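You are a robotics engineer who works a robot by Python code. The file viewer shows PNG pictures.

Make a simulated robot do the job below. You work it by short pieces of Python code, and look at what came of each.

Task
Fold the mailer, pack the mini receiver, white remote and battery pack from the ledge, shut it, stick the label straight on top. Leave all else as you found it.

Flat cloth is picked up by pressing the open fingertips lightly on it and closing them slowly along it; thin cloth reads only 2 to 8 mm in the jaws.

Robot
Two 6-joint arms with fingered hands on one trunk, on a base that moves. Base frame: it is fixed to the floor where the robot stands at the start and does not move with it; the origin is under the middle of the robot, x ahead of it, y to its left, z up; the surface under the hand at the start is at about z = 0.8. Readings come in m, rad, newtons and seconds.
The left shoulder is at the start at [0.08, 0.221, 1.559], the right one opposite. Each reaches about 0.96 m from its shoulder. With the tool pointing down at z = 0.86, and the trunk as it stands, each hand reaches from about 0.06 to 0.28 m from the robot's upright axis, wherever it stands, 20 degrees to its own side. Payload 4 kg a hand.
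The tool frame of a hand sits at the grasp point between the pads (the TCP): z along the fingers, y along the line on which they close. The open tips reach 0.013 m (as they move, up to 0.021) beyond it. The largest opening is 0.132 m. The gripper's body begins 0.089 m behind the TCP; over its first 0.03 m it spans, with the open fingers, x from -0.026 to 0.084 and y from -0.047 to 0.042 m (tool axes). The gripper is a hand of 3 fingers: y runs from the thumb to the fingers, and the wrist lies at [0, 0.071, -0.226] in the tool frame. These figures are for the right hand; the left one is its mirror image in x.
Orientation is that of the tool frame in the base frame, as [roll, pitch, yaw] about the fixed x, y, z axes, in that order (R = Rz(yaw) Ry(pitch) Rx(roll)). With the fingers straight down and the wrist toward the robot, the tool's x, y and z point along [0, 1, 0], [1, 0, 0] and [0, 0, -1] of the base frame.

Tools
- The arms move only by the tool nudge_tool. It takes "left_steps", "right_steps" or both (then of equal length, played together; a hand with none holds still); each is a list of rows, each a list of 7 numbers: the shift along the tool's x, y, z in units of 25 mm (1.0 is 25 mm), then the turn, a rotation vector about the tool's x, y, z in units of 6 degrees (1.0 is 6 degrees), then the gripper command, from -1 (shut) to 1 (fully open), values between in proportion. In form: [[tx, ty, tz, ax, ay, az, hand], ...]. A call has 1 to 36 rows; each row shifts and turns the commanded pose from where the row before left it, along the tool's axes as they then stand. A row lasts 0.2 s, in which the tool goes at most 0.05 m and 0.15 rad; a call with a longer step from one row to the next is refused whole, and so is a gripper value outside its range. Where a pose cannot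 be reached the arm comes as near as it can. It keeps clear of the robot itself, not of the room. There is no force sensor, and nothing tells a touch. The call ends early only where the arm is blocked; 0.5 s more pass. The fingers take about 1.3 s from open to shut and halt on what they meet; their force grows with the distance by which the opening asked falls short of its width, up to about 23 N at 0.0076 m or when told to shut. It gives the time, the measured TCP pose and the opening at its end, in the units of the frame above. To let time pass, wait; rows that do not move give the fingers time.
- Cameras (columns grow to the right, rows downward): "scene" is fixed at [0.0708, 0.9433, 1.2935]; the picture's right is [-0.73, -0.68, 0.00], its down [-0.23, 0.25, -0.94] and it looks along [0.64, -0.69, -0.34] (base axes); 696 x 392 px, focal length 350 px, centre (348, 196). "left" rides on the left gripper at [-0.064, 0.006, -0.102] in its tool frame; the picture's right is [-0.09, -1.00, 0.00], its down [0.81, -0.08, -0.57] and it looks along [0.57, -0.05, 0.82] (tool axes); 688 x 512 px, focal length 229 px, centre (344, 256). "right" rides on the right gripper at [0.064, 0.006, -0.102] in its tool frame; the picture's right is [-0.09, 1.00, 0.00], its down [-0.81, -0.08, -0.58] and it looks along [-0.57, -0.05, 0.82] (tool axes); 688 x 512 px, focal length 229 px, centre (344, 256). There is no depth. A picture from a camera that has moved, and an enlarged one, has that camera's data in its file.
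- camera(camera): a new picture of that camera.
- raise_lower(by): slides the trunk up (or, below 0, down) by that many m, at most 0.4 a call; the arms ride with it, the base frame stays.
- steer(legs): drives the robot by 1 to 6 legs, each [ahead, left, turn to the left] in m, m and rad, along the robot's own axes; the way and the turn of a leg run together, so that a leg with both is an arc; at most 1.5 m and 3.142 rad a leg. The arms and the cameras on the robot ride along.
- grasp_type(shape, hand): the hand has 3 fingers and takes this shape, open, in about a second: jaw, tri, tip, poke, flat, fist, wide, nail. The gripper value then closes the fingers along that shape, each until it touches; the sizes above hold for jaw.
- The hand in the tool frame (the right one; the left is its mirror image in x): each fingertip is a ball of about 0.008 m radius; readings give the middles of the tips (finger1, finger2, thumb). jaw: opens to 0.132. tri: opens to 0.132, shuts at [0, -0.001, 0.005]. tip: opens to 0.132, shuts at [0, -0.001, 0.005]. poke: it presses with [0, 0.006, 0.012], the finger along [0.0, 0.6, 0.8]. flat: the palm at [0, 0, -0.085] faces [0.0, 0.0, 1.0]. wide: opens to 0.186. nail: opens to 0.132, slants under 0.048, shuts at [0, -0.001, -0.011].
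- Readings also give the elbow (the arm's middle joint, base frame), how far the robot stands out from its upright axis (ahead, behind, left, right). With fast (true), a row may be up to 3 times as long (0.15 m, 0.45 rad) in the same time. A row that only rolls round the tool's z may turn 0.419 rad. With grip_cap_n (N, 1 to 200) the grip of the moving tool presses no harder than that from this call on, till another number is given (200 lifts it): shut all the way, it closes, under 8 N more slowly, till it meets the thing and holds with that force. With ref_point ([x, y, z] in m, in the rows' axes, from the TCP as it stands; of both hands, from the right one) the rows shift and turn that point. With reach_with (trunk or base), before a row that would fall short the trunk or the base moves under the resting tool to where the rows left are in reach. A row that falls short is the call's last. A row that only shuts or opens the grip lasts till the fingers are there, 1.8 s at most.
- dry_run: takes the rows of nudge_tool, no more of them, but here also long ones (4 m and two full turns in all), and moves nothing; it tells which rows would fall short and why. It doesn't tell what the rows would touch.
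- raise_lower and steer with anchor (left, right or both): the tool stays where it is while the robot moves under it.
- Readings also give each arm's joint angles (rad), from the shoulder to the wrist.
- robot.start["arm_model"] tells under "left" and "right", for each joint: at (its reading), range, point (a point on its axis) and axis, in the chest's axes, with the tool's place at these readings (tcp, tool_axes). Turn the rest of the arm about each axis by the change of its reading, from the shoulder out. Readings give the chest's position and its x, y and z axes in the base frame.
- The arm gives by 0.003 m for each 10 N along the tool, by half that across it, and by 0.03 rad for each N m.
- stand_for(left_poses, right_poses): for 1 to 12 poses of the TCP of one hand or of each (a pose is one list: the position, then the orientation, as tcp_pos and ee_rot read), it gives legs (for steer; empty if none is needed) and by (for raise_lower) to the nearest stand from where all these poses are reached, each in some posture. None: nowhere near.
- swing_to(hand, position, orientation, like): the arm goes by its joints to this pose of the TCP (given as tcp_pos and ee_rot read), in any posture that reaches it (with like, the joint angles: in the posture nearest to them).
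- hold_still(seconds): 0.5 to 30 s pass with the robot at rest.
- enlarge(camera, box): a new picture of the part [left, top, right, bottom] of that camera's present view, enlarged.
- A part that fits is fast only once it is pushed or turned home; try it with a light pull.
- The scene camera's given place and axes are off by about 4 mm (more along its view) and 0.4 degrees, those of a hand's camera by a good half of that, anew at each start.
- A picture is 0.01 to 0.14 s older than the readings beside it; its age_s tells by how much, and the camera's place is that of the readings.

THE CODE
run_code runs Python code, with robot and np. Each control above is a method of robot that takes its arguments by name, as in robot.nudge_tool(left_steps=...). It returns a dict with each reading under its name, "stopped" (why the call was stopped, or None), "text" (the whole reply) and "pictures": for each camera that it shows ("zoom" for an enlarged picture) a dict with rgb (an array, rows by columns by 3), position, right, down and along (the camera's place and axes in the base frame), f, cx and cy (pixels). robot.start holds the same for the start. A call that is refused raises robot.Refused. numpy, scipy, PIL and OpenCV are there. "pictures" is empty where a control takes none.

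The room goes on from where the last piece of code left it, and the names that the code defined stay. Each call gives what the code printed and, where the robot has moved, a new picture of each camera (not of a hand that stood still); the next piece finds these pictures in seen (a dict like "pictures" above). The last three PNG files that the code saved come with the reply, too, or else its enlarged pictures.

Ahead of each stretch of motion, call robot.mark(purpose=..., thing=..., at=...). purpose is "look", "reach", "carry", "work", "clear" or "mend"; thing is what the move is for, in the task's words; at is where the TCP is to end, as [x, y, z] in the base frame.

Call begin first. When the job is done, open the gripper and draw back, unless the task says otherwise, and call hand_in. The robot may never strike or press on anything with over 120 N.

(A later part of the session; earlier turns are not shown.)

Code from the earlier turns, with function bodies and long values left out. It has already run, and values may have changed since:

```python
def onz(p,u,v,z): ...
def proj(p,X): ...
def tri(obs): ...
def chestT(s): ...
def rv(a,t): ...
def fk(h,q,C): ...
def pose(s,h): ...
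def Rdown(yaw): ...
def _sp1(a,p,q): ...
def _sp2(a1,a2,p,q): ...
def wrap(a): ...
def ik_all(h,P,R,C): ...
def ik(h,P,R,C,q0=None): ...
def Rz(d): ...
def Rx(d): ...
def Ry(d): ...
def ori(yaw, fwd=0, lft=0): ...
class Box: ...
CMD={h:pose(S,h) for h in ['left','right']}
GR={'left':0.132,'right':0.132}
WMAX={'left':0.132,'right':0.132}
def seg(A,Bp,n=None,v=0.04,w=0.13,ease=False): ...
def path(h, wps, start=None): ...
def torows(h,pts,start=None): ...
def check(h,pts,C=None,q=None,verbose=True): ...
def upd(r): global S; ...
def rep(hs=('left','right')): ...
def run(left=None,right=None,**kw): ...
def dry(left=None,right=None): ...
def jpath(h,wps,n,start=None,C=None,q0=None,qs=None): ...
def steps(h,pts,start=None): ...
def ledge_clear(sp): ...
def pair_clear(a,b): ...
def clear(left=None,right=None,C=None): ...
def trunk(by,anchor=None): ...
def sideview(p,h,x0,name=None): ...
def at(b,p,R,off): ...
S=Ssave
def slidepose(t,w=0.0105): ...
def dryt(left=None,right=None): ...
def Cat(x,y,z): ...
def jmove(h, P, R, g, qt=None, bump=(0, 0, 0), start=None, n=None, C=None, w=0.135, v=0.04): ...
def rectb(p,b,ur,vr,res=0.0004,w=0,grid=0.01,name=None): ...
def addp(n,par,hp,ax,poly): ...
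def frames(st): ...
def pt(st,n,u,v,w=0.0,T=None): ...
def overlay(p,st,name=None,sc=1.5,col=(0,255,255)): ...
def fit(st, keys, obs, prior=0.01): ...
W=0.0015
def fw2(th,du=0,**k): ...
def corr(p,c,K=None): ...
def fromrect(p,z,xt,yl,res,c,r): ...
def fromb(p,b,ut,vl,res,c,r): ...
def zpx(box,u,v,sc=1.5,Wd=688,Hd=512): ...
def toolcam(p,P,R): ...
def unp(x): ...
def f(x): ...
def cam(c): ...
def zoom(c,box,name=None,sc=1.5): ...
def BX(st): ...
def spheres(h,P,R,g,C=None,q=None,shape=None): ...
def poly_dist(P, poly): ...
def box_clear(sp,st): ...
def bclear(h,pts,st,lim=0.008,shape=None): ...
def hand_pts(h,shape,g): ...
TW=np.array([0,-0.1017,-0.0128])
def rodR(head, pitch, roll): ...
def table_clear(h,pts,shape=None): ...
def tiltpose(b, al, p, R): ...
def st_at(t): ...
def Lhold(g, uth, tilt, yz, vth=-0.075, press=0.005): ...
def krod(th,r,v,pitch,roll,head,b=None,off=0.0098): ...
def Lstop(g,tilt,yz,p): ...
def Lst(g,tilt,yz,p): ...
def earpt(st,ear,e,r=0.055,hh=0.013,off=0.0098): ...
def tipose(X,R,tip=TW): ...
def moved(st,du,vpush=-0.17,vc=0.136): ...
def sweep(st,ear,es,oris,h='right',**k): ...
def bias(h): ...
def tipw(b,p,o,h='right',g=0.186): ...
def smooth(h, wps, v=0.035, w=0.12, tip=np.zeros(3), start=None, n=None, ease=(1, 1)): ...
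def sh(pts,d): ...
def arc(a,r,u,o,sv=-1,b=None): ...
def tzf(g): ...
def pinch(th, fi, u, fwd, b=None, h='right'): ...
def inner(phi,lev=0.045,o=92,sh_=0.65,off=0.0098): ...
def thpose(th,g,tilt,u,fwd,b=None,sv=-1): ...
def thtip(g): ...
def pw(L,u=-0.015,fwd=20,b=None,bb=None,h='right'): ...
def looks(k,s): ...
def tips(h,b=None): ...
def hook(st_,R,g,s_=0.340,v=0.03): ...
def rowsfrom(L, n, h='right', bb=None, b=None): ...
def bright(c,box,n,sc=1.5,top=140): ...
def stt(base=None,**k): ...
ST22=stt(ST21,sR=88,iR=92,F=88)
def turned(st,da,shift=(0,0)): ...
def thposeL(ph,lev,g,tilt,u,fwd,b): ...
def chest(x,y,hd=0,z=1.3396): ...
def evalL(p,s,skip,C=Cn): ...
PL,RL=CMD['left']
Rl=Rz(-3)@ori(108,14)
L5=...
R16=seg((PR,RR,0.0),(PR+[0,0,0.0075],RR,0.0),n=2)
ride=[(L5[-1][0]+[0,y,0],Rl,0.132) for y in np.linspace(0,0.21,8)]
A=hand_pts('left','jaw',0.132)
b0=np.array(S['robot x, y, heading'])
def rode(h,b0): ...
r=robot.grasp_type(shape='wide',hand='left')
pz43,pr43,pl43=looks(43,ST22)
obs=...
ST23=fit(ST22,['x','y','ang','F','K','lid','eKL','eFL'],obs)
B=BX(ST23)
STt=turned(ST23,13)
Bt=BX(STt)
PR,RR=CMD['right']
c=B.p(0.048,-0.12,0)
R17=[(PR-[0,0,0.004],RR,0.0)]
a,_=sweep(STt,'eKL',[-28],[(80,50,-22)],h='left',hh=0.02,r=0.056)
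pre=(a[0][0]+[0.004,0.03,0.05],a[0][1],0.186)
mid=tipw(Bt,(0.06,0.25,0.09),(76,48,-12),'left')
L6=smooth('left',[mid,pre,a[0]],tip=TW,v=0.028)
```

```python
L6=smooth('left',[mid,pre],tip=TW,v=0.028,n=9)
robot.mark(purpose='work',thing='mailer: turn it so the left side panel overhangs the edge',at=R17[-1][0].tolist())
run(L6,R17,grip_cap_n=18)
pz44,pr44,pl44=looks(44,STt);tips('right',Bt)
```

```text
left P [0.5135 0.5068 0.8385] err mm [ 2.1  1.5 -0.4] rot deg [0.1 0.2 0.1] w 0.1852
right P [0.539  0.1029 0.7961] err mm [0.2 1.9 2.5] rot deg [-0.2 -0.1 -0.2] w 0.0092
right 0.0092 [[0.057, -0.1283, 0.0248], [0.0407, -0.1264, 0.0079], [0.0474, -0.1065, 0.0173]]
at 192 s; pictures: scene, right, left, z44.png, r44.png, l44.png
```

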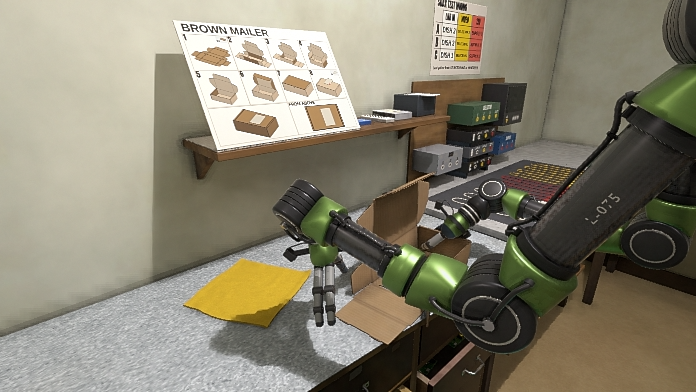

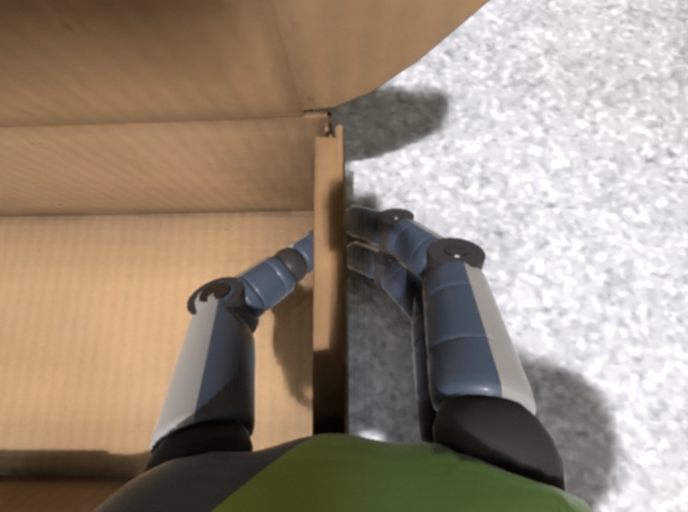

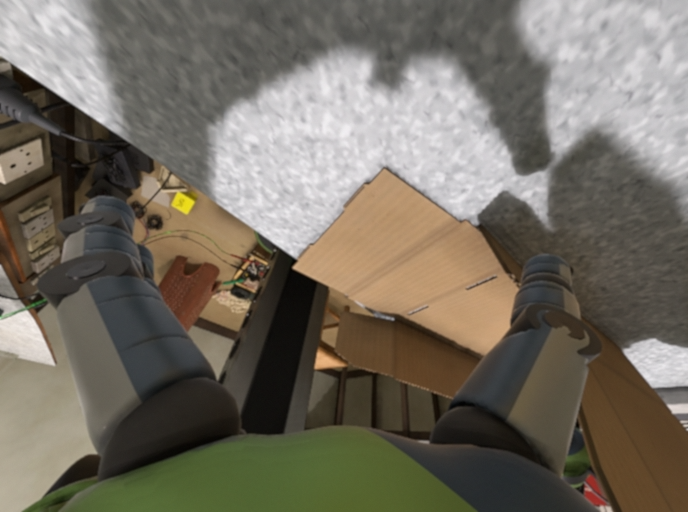

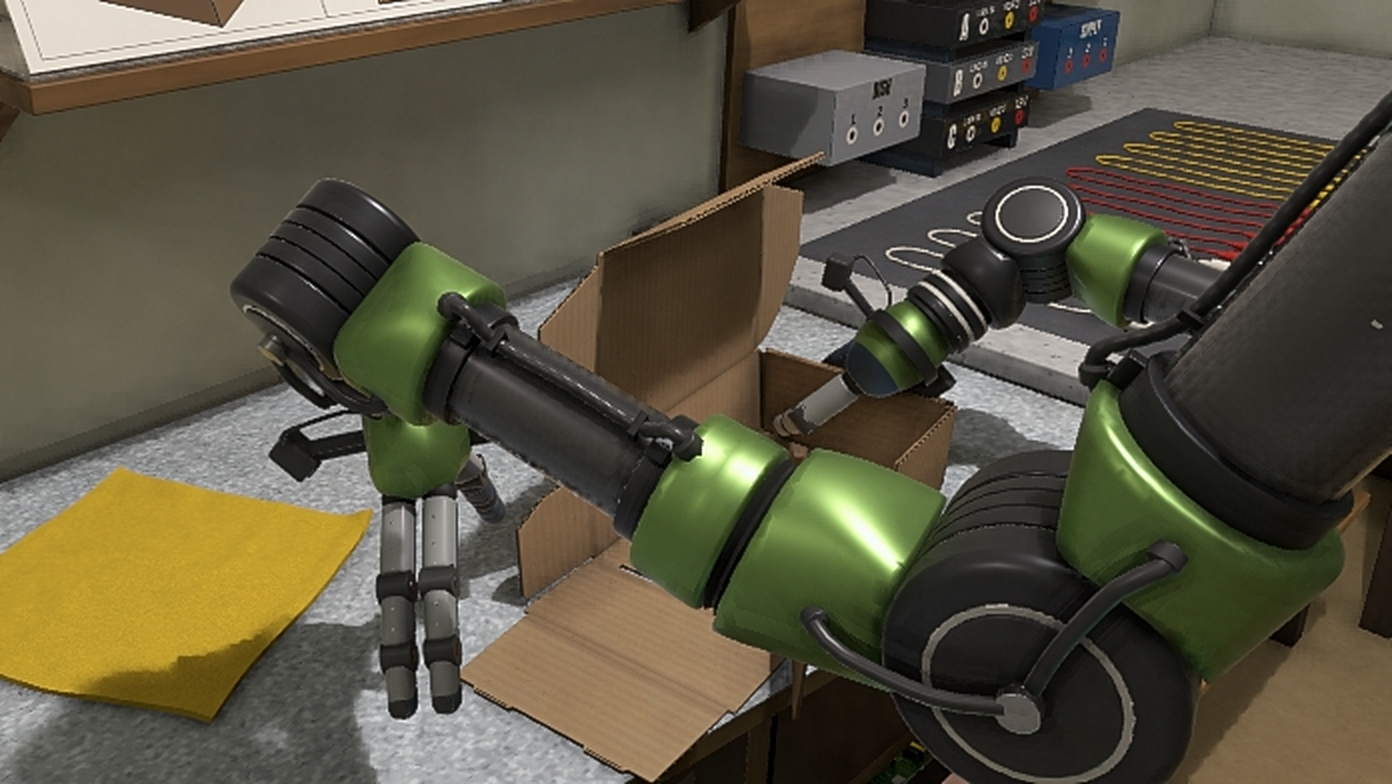

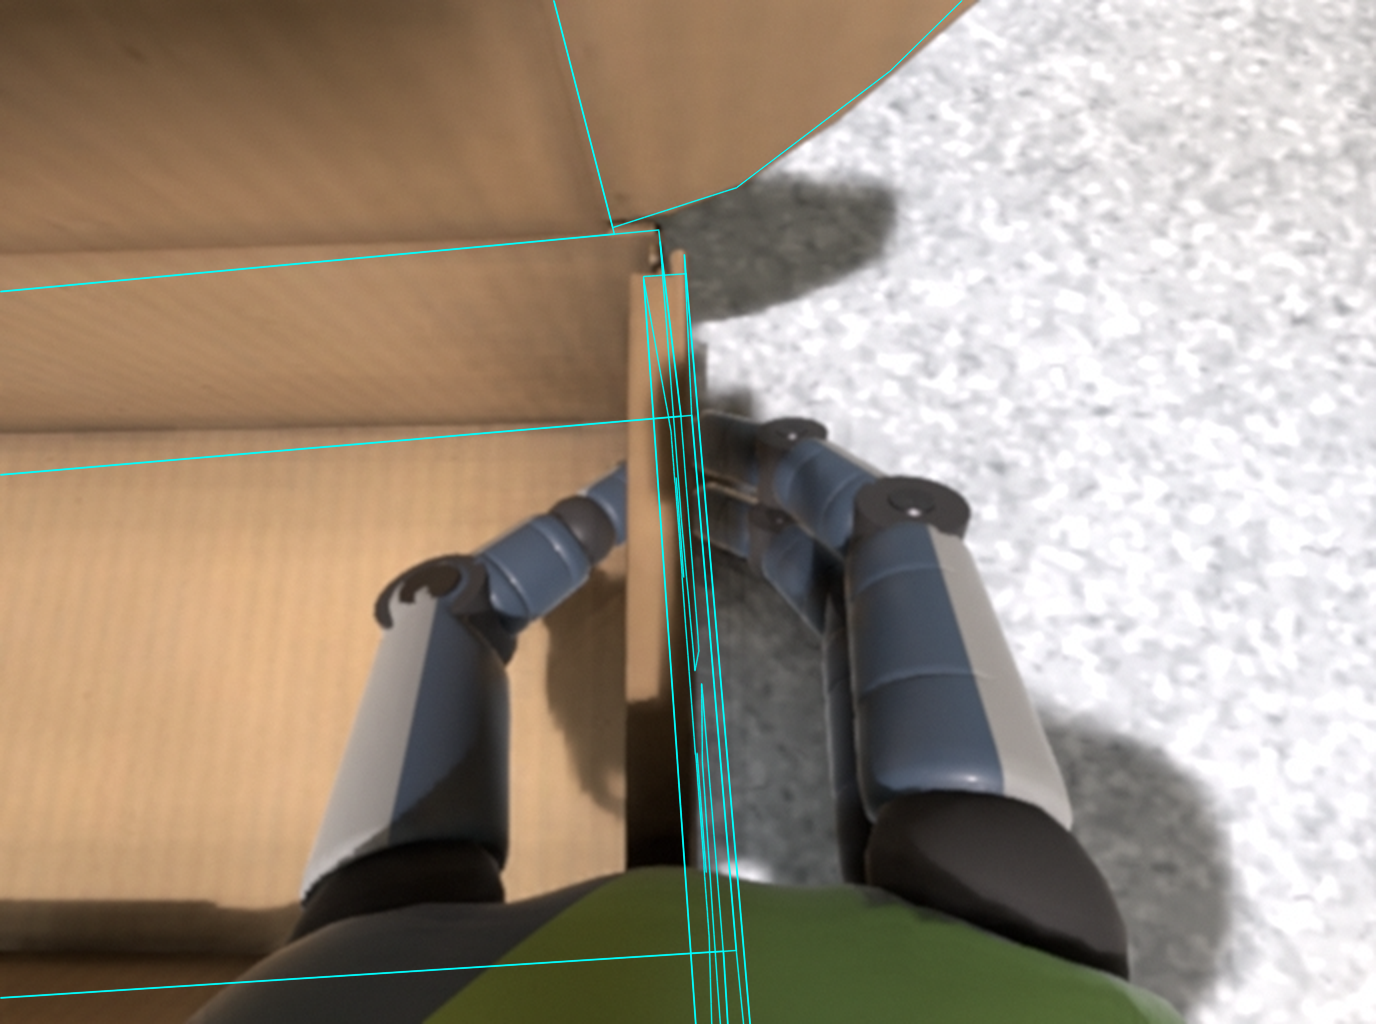

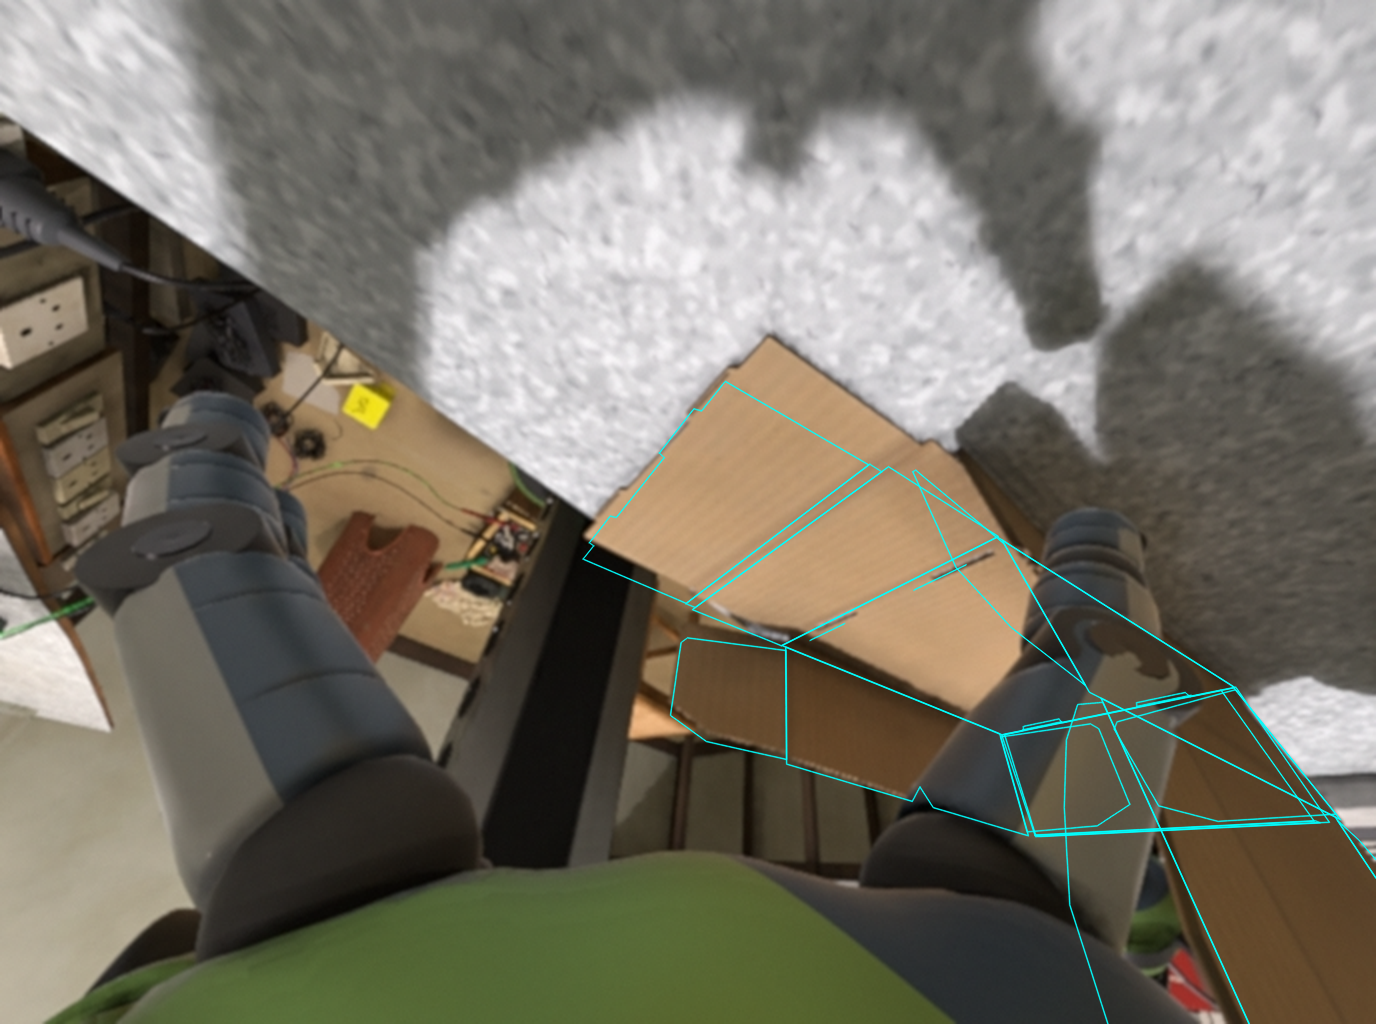

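```python
obs=[(pl44,2,'iL',(0.071,0.274,W),(770,336)),(pl44,2,'iL',(-0.071,0.274,W),(585,536)),(pl44,2,'base',(0.056,0.1165,W),(993,555)),(pl44,2,'base',(-0.056,0.1165,W),(816,628)),
(pr44,2,'oR',(0.077,-0.196,0),(679,250)),(pr44,2,'K',(0.1495,-0.1195,0),(657,225)),(pr44,2,'base',((0.075,0.1,W),(0.075,-0.1,W)),(20,433)),(pr44,2,'oR',((-0.077,-0.196,-W),(0.077,-0.196,-W)),(688,860)),
(pz44,2,'iL',(0.071,0.274,W),(460,687)),(pz44,2,'lid',(0.298,-0.109,W),(766,184)),(pz44,2,'lid',(0.298,0.109,W),(601,258)),(pz44,2,'eKL',(0.1315,0.192,W),(516,527))]
ST24=fit(STt,['x','y','ang','K','lid','eKL'],obs);B=BX(ST24);tips('right');print(pt(ST24,'iL',-0.071,0.274))
STt=turned(ST24,3.6);Bt=BX(STt);print(pt(STt,'iL',-0.071,0.274))
PR,RR=CMD['right'];c=B.p(0.048,-0.12,0);c[2]=0
R18=[(c+Rz(a_)@(PR-c),Rz(a_)@RR,0.0) for a_ in (1.3,2.6,3.8)]
R18+=[R18[-1]]*1+seg(R18[-1],(R18[-1][0]-[0,0,0.008],R18[-1][1],0.0),n=2)
bL=np.array([0.0015,0.001,0.0])
a,_=sweep(ST24,'eKL',[-27],[(80,50,-22)],h='left',hh=0.02,r=0.056);b_,_=sweep(STt,'eKL',[-17],[(80,50,-22)],h='left',hh=0.02,r=0.056)
L7=smooth('left',sh([a[0],b_[0]],-bL),tip=TW,n=6)
check('left',L7);bclear('left',L7[:4],ST24,lim=0.015);bclear('left',L7[4:],STt,lim=0.015)
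run(L7,R18)
pz45,pr45,pl45=looks(45,STt);tips('right',Bt)
```

```text
{'x': 0.484, 'y': 0.2196, 'ang': 4.6, 'K': 85.2, 'lid': 5.5, 'eKL': -9.0} res mm [2.3 0.8 2.2 0.8 0.6 0.2 2.  2.2 6.5 4.2 2.6 2.7]
right 0.0092 [[0.0572, -0.1302, 0.0248], [0.0408, -0.1292, 0.0079], [0.0464, -0.1089, 0.0173]]
[0.3911 0.487  0.7755]
[0.3674 0.4768 0.7755]
left rows 6 min margin 0.30 at 0 max dq 0.09 q end [ 0.13  0.27  0.    1.49  0.64 -1.63  2.21]
left near: {'eKL': '3mm row3 sph29'}
left near: {'eKL': '-3mm row1 sph29'}
left P [0.4931 0.4819 0.7888] err mm [-0.5  0.9 -0.6] rot deg [-0.  -0.3  0.1] w 0.1852
right P [0.5408 0.1013 0.7957] err mm [ 1.8  0.4 10.1] rot deg [-0.4 -0.5 -0.2] w 0.0095
right 0.0095 [[0.0587, -0.1318, 0.0245], [0.0424, -0.1309, 0.0075], [0.0479, -0.1106, 0.0168]]
at 194 s; pictures: scene, right, left, z45.png, r45.png, l45.png
```

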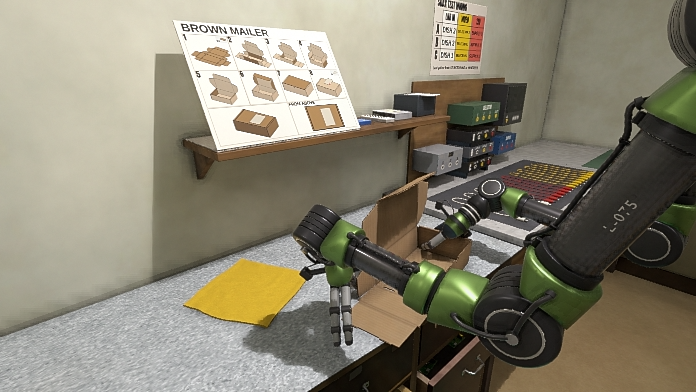

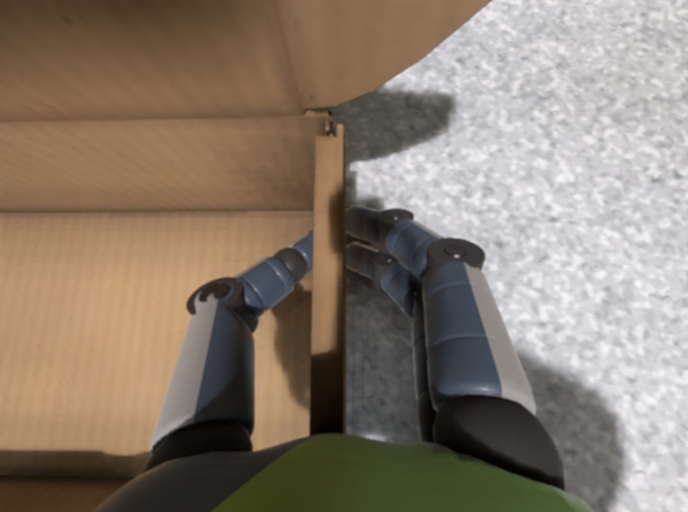

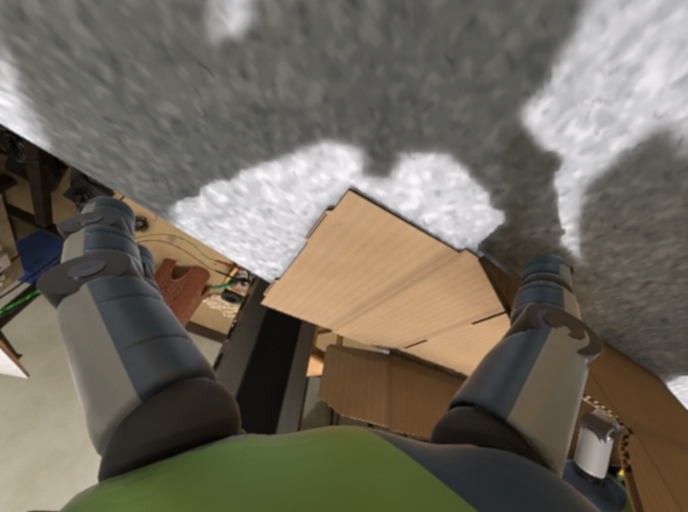

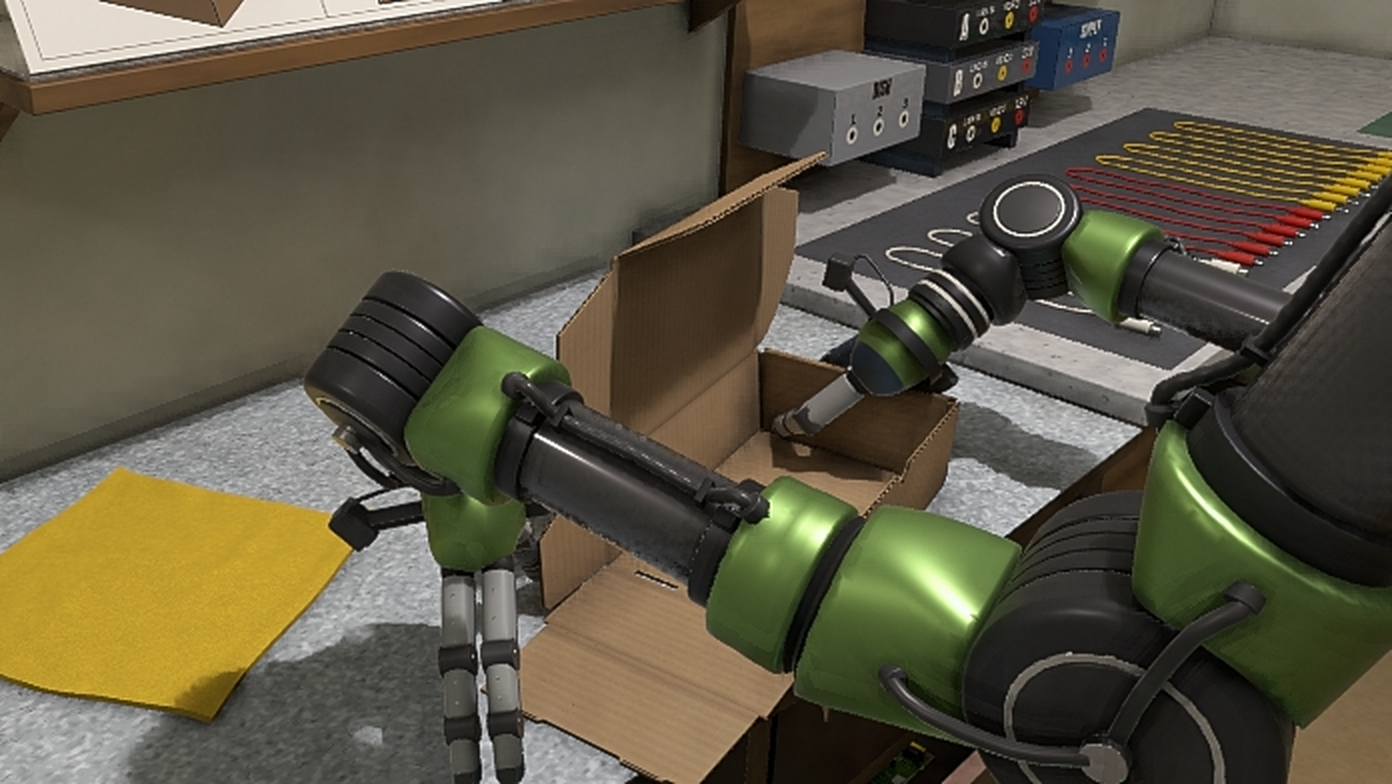

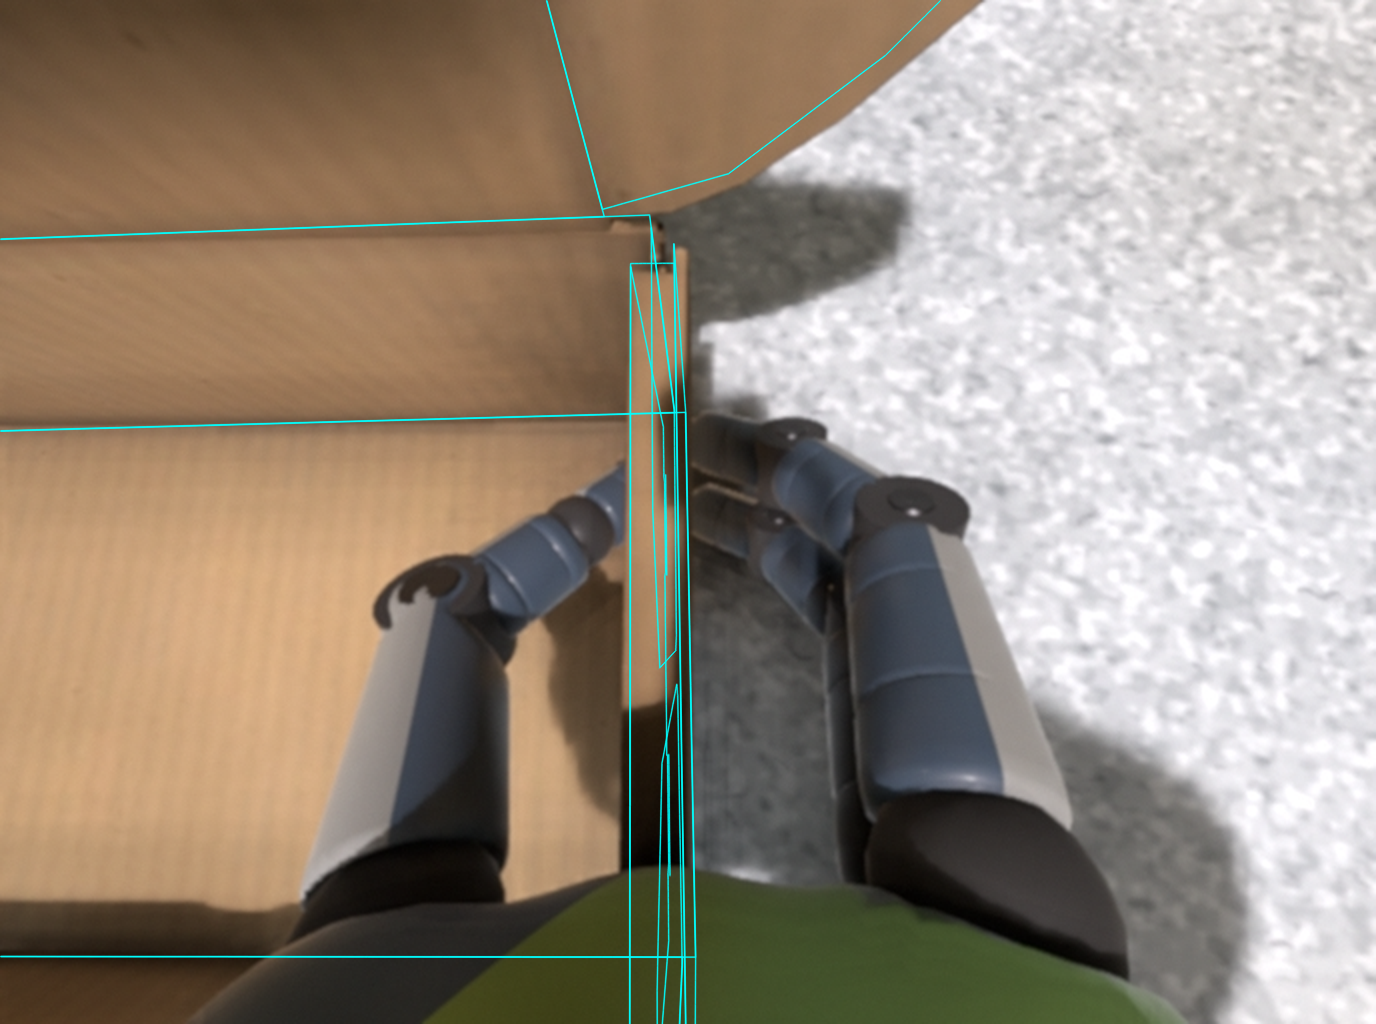

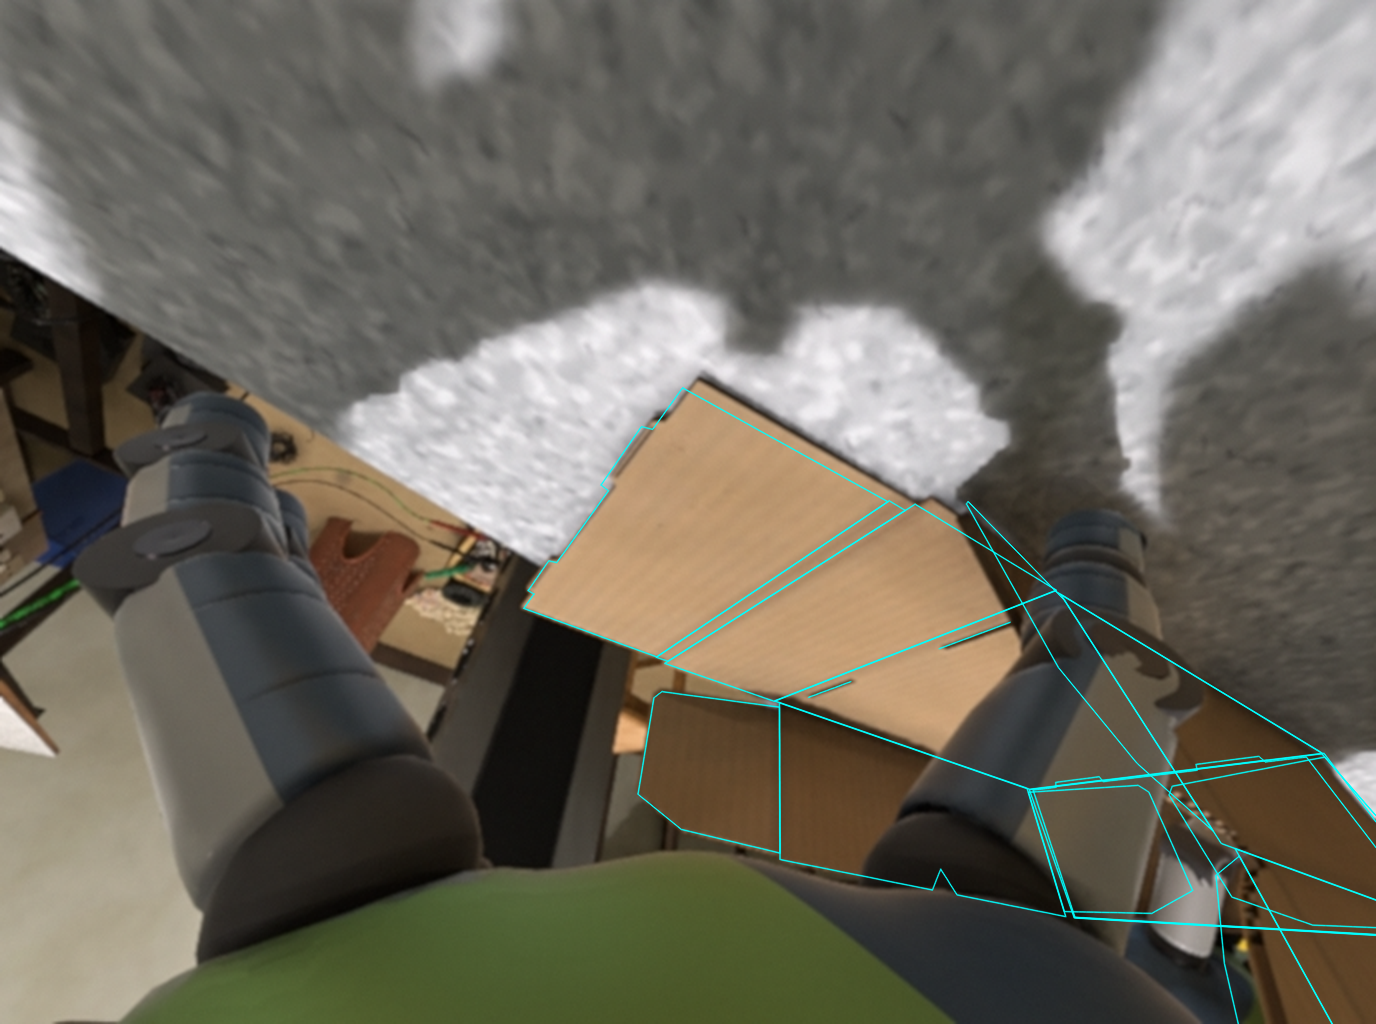

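```python
obs=[(pl45,2,'iL',(0.071,0.274,W),(697,381)),(pl45,2,'iL',(-0.071,0.274,W),(522,605)),(pl45,2,'base',(0.025,0.1165,W),(944,648)),(pl45,2,'base',(-0.056,0.1165,W),(811,694)),(pl45,2,'oL',(0.077,0.196,W),(928,500)),
(pr45,2,'oR',(0.077,-0.196,0),(681,249)),(pr45,2,'K',(0.1495,-0.1195,0),(659,223)),(pr45,2,'base',((0.075,0.1,W),(0.075,-0.1,W)),(20,424)),(pr45,2,'oR',((-0.077,-0.196,-W),(0.077,-0.196,-W)),(682,860)),
(pz45,2,'lid',(0.298,-0.109,W),(764,187)),(pz45,2,'lid',(0.298,0.109,W),(613,260)),(pz45,2,'dL',(0.27,0.1765,W),(556,336))]
ST25=fit(STt,['x','y','ang','K','lid','dL'],obs);B=BX(ST25);print(pt(ST25,'iL',-0.071,0.274))
bL=np.array([0.0,0.0008,0.0])
ts=np.linspace(0,1,16)[1:];L8=[];ss=[]
for t in ts:
    te=t-0.03*np.sin(2*np.pi*t);e=-17+177*te;o=np.array([80,50,-22])+(np.array([75,48,-27])-[80,50,-22])*te
    a,s=sweep(ST25,'eKL',[e],[o],h='left',hh=np.interp(e,[0,90,160],[0.02,0.016,0.016]),r=0.055);L8+=a;ss+=s
check('left',L8);table_clear('left',L8);bclear('left',L8,ss,lim=0.014);clear(L8)
d=dryt(sh(L8,-bL));print(d)
if 'short' not in d:
    robot.mark(purpose='work',thing='mailer: fold left back ear in',at=L8[-1][0].tolist())
    run(sh(L8,-bL))
    pz46,pr46,pl46=looks(46,ss[-1])
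```

```text
{'x': 0.477, 'y': 0.2166, 'ang': 7.0, 'K': 83.8, 'lid': 6.5, 'dL': -0.8} res mm [1.4 0.4 0.7 1.3 0.9 1.1 0.9 0.8 0.6 5.9 2.2 0.6]
[0.3731 0.4799 0.7755]
left rows 15 min margin 0.35 at 3 max dq 0.04 q end [-0.09  0.13  0.    1.65  0.62 -1.47  2.54]
left table clear 11mm row0 sph25
left near: {'base': '9mm row14 sph25', 'eKL': '-9mm row0 sph28', 'oL': '9mm row2 sph25'}
clear ledgeL,ledgeR,pair,zL,zR [0.203 0.258 0.138 0.785 0.765] at [ 0  0 14  0  0]
every row is in reach
left P [0.449  0.3667 0.7871] err mm [ 1.4  0.1 -2.1] rot deg [-0.  -0.1  0.2] w 0.1856
at 198 s; pictures: scene, left, z46.png, r46.png, l46.png
```

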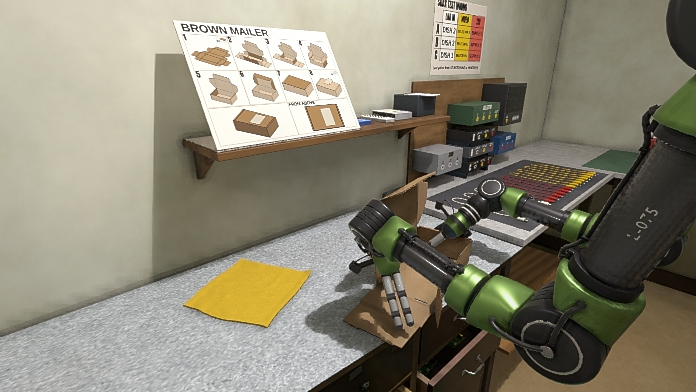

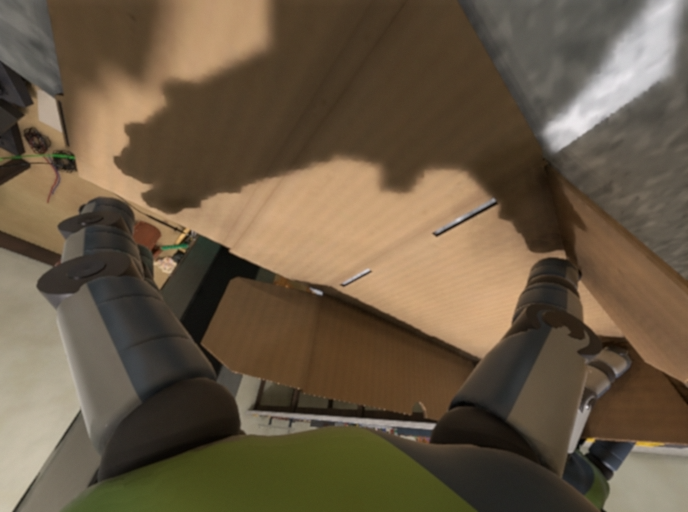

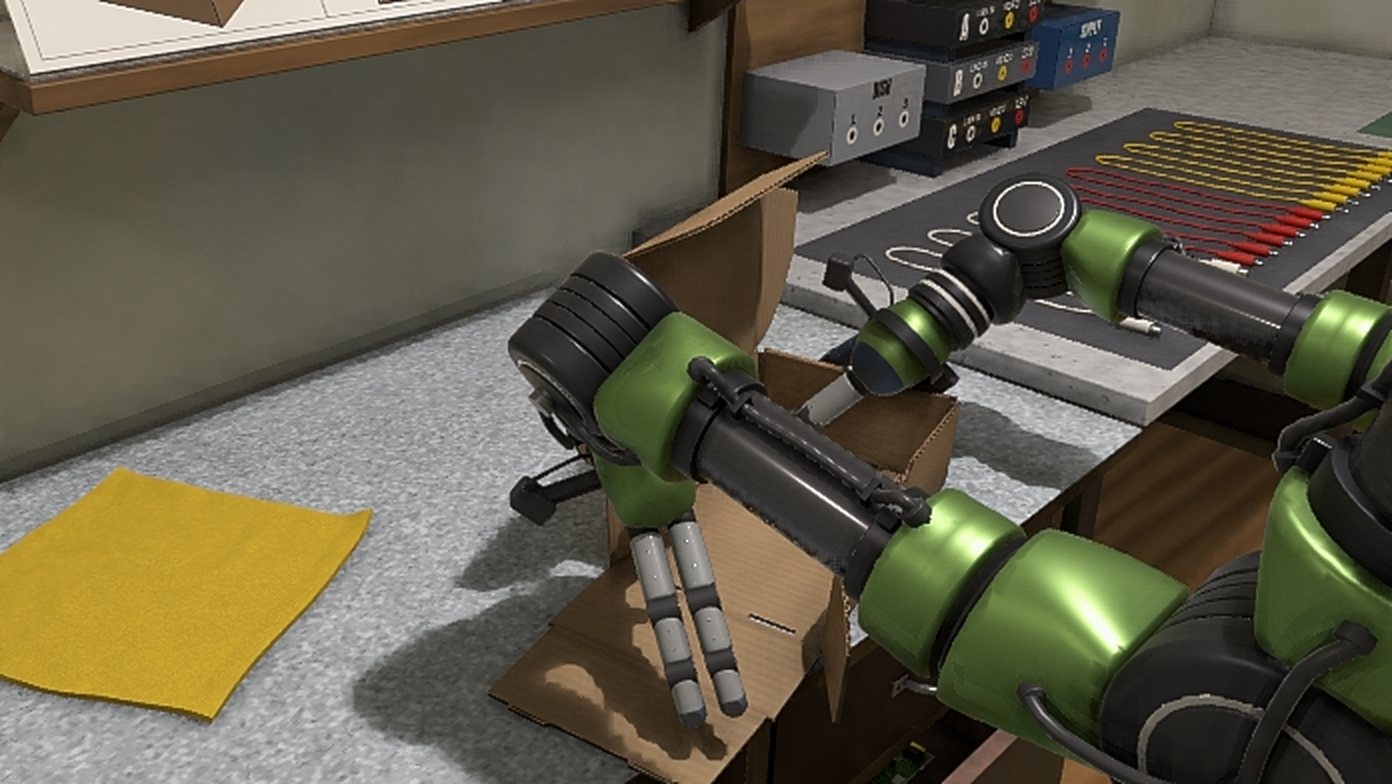

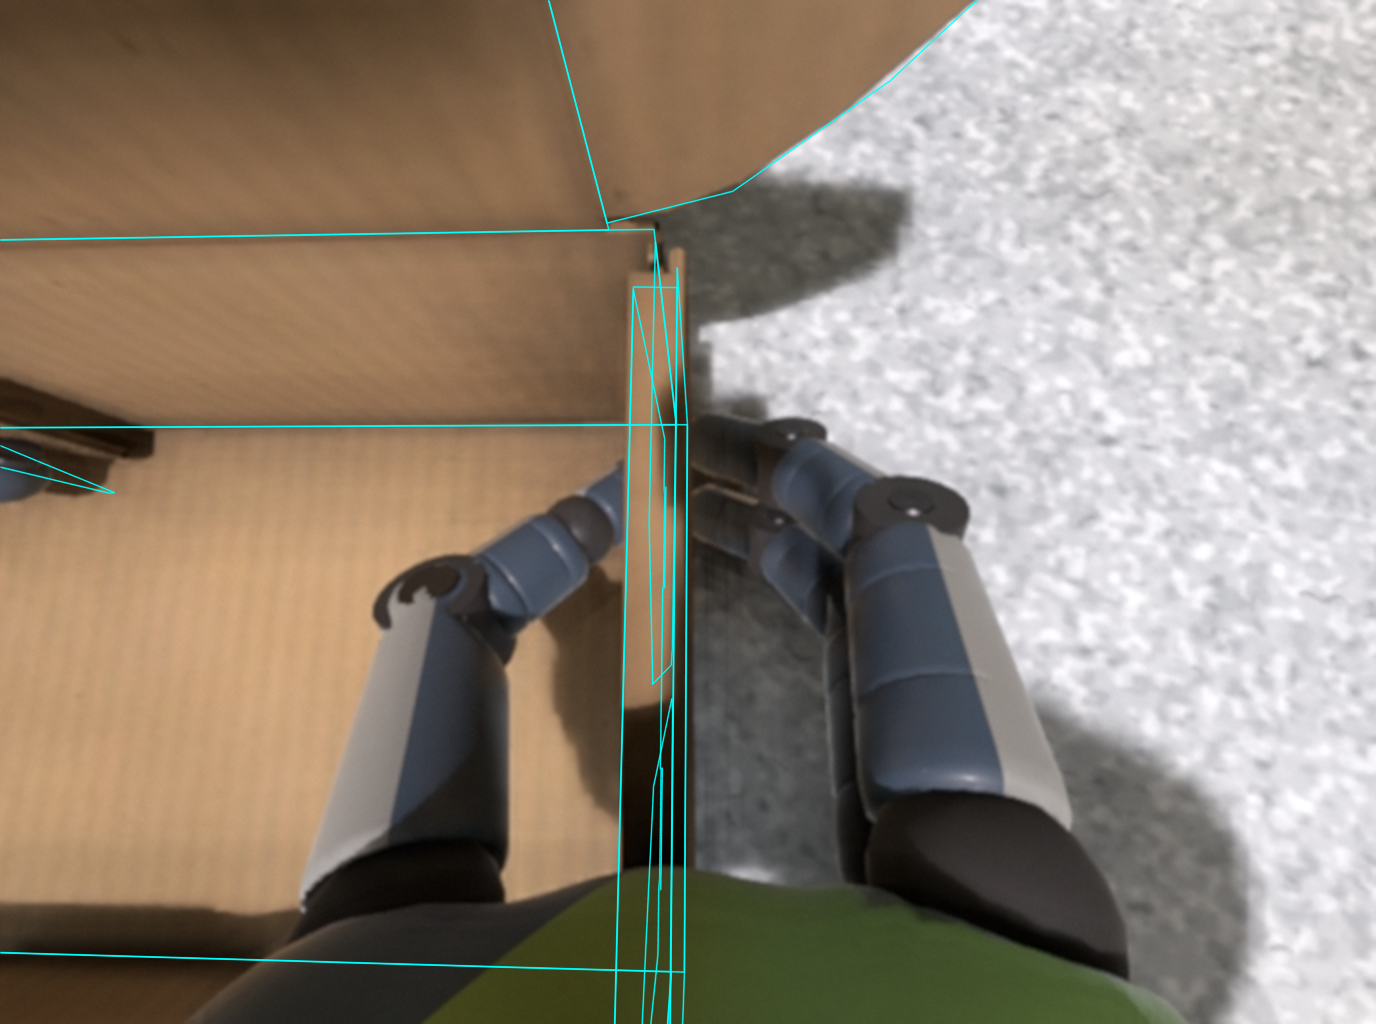

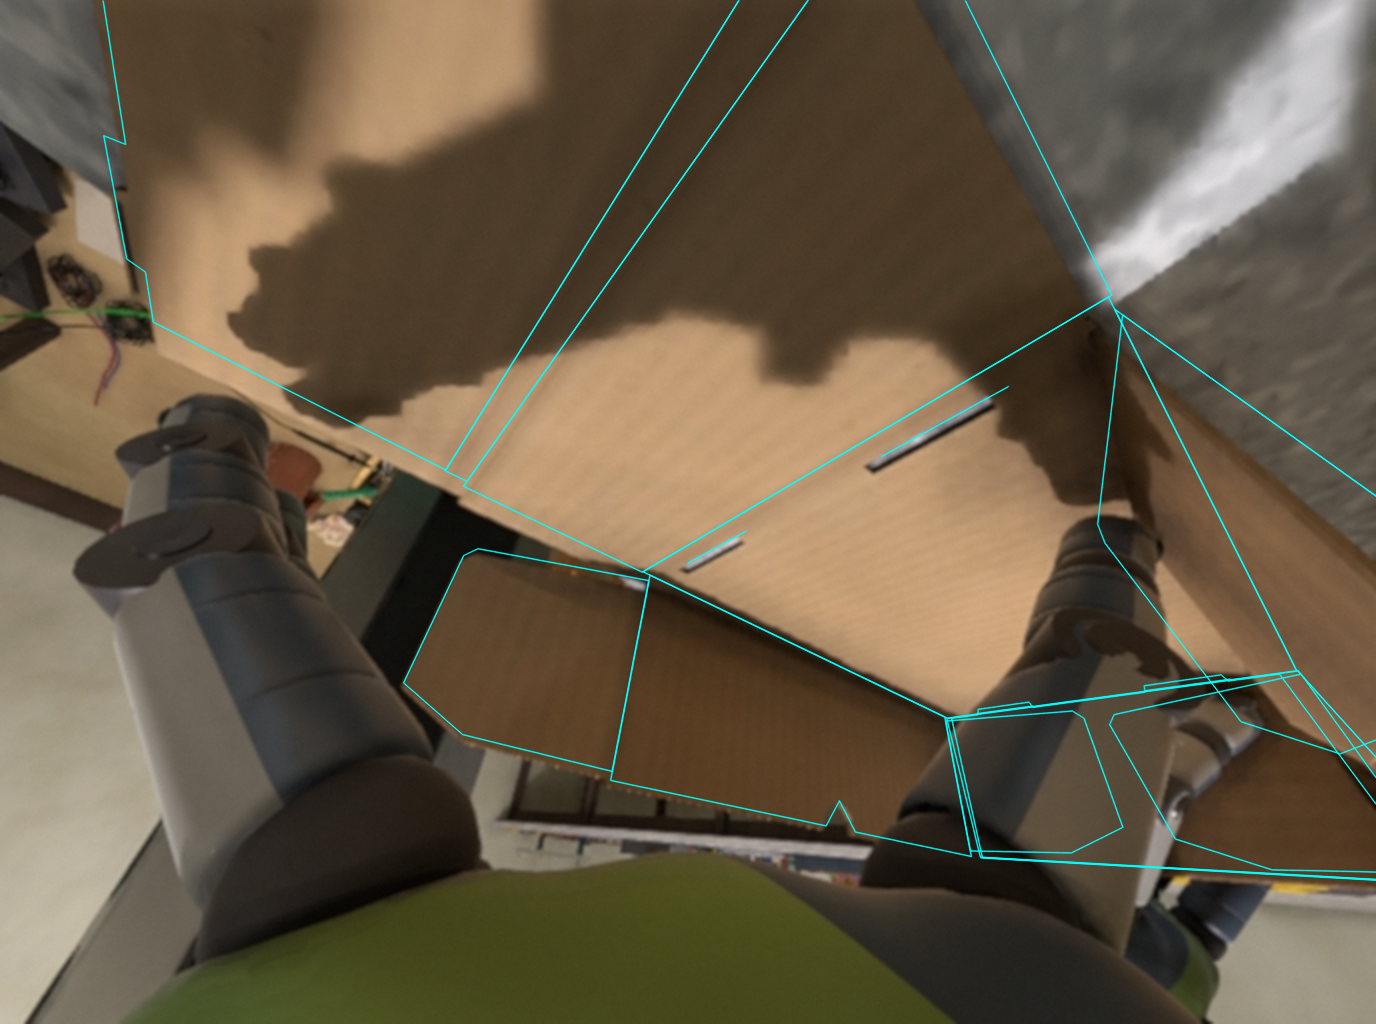

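```python
obs=[(pl46,2,'iL',(-0.071,0.274,W),(158,351)),(pl46,2,'base',(0.025,0.1165,W),(870,468)),(pl46,2,'base',(0.056,0.1165,W),(990,402)),(pl46,2,'base',(-0.056,0.1165,W),(683,570)),(pl46,2,'oL',(-0.077,0.196,W),(458,500)),
(pr46,2,'oR',(0.077,-0.196,0),(678,249)),(pr46,2,'K',(0.1495,-0.1195,0),(657,223)),(pr46,2,'base',((0.075,0.1,W),(0.075,-0.1,W)),(250,428)),(pr46,2,'oR',((-0.077,-0.196,-W),(0.077,-0.196,-W)),(684,860)),
(pz46,2,'iL',(0.071,0.274,W),(489,695)),(pr46,2,'eKL',(0.081,0.191,0),(152,452)),(pl46,2,'eFL',(-0.1315,0.192,0),(403,686)),(pl46,2,'F',(-0.1495,0.1195,0),(607,778))]
ST26=fit(stt(ST25,eKL=168),['x','y','ang','K','eKL','F','eFL'],obs);B=BX(ST26);print(pt(ST26,'iL',-0.071,0.274))
bL=np.array([0.0008,0.0003,-0.001])
back,_=sweep(ST26,'eKL',[140,112,85],[(76,49,-24),(78,50,-17),(78,50,-10)],h='left',hh=0.018,r=0.058)
wp=back+[tipw(B,(-0.05,0.185,0.028),(78,49,-2),'left'),tipw(B,(-0.112,0.214,0.022),(76,48,6),'left'),tipw(B,(-0.141,0.187,0.018),(76,47,10),'left')]
L9=smooth('left',wp,v=0.028,tip=TW,ease=(1,0))
es=np.linspace(-38,158,16);oo=[(np.interp(e,[0,160],[76,86]),np.interp(e,[0,160],[47,53]),np.interp(e,[0,90],[10,0])) for e in es]
s26=stt(ST26,eKL=93)
L10,ss=sweep(s26,'eFL',es,oo,h='left',hh=0.016);L10=L10[:-1]+seg(L10[-2],L10[-1],n=2)
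check('left',L9+L10);table_clear('left',L9+L10);bclear('left',L9[4:],s26,lim=0.014);bclear('left',L10,ss+ss[-1:],lim=0.014);clear(L9+L10)
d=dryt(sh(L9+L10,-bL));print(d)
```

```text
{'x': 0.4758, 'y': 0.2156, 'ang': 8.2, 'K': 84.0, 'eKL': 174.1, 'F': 86.0, 'eFL': -26.5} res mm [1.  1.1 1.4 1.  1.8 1.9 1.4 2.1 0.9 0.5 2.3 1.1 1.3]
[0.3665 0.4767 0.7755]
left rows 28 min margin 0.31 at 8 max dq 0.15 q end [-0.18 -0.05  0.    1.9   0.55 -1.59  2.05]
left table clear 8mm row14 sph25
left near: {}
left near: {'base': '8mm row16 sph25', 'eFL': '-10mm row0 sph28', 'oL': '6mm row4 sph25'}
clear ledgeL,ledgeR,pair,zL,zR [0.254 0.258 0.141 0.779 0.765] at [ 0  0  0 11  0]
left hand would fall short: row 11 (row 11: the arm would meet the robot's body; short by 0.029 m and 0.052 rad; another posture of the arm reaches the last pose; with reach_with the robot looks for a place from which the rows are in reach)
at 198 s; pictures: scene
```

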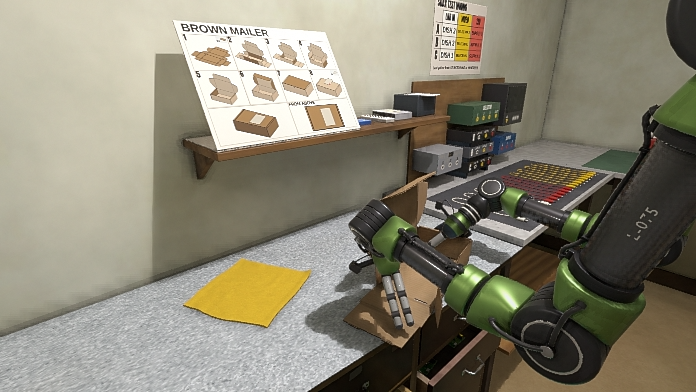

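```python
for o1 in [(82,48,20),(84,50,12),(86,50,22),(80,52,25)]:
    wp=back+[tipw(B,(-0.05,0.185,0.028),(80,50,0),'left'),tipw(B,(-0.112,0.216,0.022),(o1[0],o1[1],o1[2]*0.8),'left'),tipw(B,(-0.142,0.187,0.018),o1,'left')]
    L9=smooth('left',wp,v=0.028,tip=TW,ease=(1,0))
    es=np.linspace(-38,158,16);oo=[(np.interp(e,[0,160],[o1[0],86]),np.interp(e,[0,160],[o1[1],53]),np.interp(e,[0,120],[o1[2],0])) for e in es]
    L10,ss=sweep(s26,'eFL',es,oo,h='left',hh=0.016);L10=L10[:-1]+seg(L10[-2],L10[-1],n=2)
    print(o1);check('left',L9+L10);bclear('left',L9[4:],s26,lim=0.014);bclear('left',L10,ss+ss[-1:],lim=0.014);print(dryt(sh(L9+L10,-bL))[:150])
```

```text
(82, 48, 20)
left rows 28 min margin 0.24 at 8 max dq 0.18 q end [-0.18 -0.05  0.    1.9   0.55 -1.6   2.05]
left near: {}
left near: {'base': '8mm row16 sph25', 'eFL': '-10mm row0 sph28', 'oL': '6mm row4 sph25'}
every row is in reach
(84, 50, 12)
left rows 28 min margin 0.22 at 8 max dq 0.15 q end [-0.18 -0.05  0.    1.9   0.55 -1.6   2.05]
left near: {}
left near: {'base': '8mm row16 sph25', 'eFL': '-10mm row0 sph28', 'oL': '6mm row4 sph25'}
every row is in reach
(86, 50, 22)
left rows 29 min margin 0.20 at 9 max dq 0.15 q end [-0.18 -0.05  0.    1.9   0.55 -1.6   2.05]
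left near: {}
left near: {'base': '8mm row16 sph25', 'eFL': '-10mm row0 sph28', 'oL': '6mm row4 sph25'}
every row is in reach
(80, 52, 25)
left rows 29 min margin 0.26 at 9 max dq 0.15 q end [-0.18 -0.05  0.    1.9   0.55 -1.6   2.05]
left near: {}
left near: {'base': '8mm row16 sph25', 'eFL': '-10mm row0 sph28', 'oL': '6mm row4 sph25'}
every row is in reach
at 198 s; pictures: scene
```

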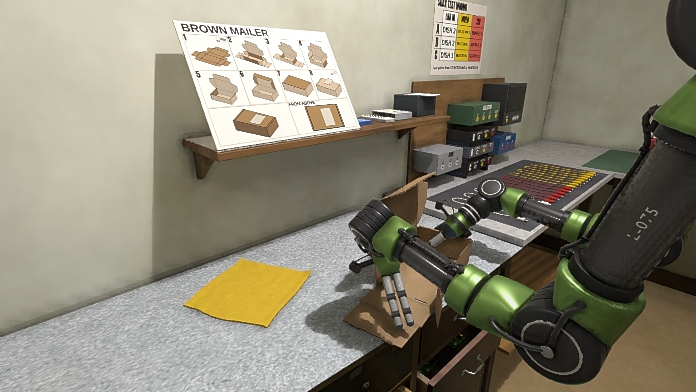

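```python
o1=(83,50,18)
wp=back+[tipw(B,(-0.05,0.185,0.028),(80,50,0),'left'),tipw(B,(-0.112,0.216,0.022),(o1[0],o1[1],o1[2]*0.8),'left'),tipw(B,(-0.142,0.187,0.018),o1,'left')]
L9=smooth('left',wp,v=0.028,tip=TW,ease=(1,0))
es=np.linspace(-38,155,16);oo=[(np.interp(e,[0,160],[o1[0],86]),np.interp(e,[0,160],[o1[1],53]),np.interp(e,[0,120],[o1[2],0])) for e in es]
L10,ss=sweep(s26,'eFL',es,oo,h='left',hh=0.016);L10=L10[:-1]+seg(L10[-2],L10[-1],n=2)
d=dryt(sh(L9+L10,-bL));print(d)
if 'short' not in d:
    robot.mark(purpose='work',thing='mailer: fold left front ear in',at=L10[-1][0].tolist())
    run(sh(L9+L10,-bL))
    pz47,pr47,pl47=looks(47,ss[-1])
```

```text
every row is in reach
left P [0.3982 0.3824 0.7916] err mm [ 0.6  0.4 -0.6] rot deg [-0.  -0.2  0. ] w 0.1856
at 205 s; pictures: scene, left, z47.png, r47.png, l47.png
```

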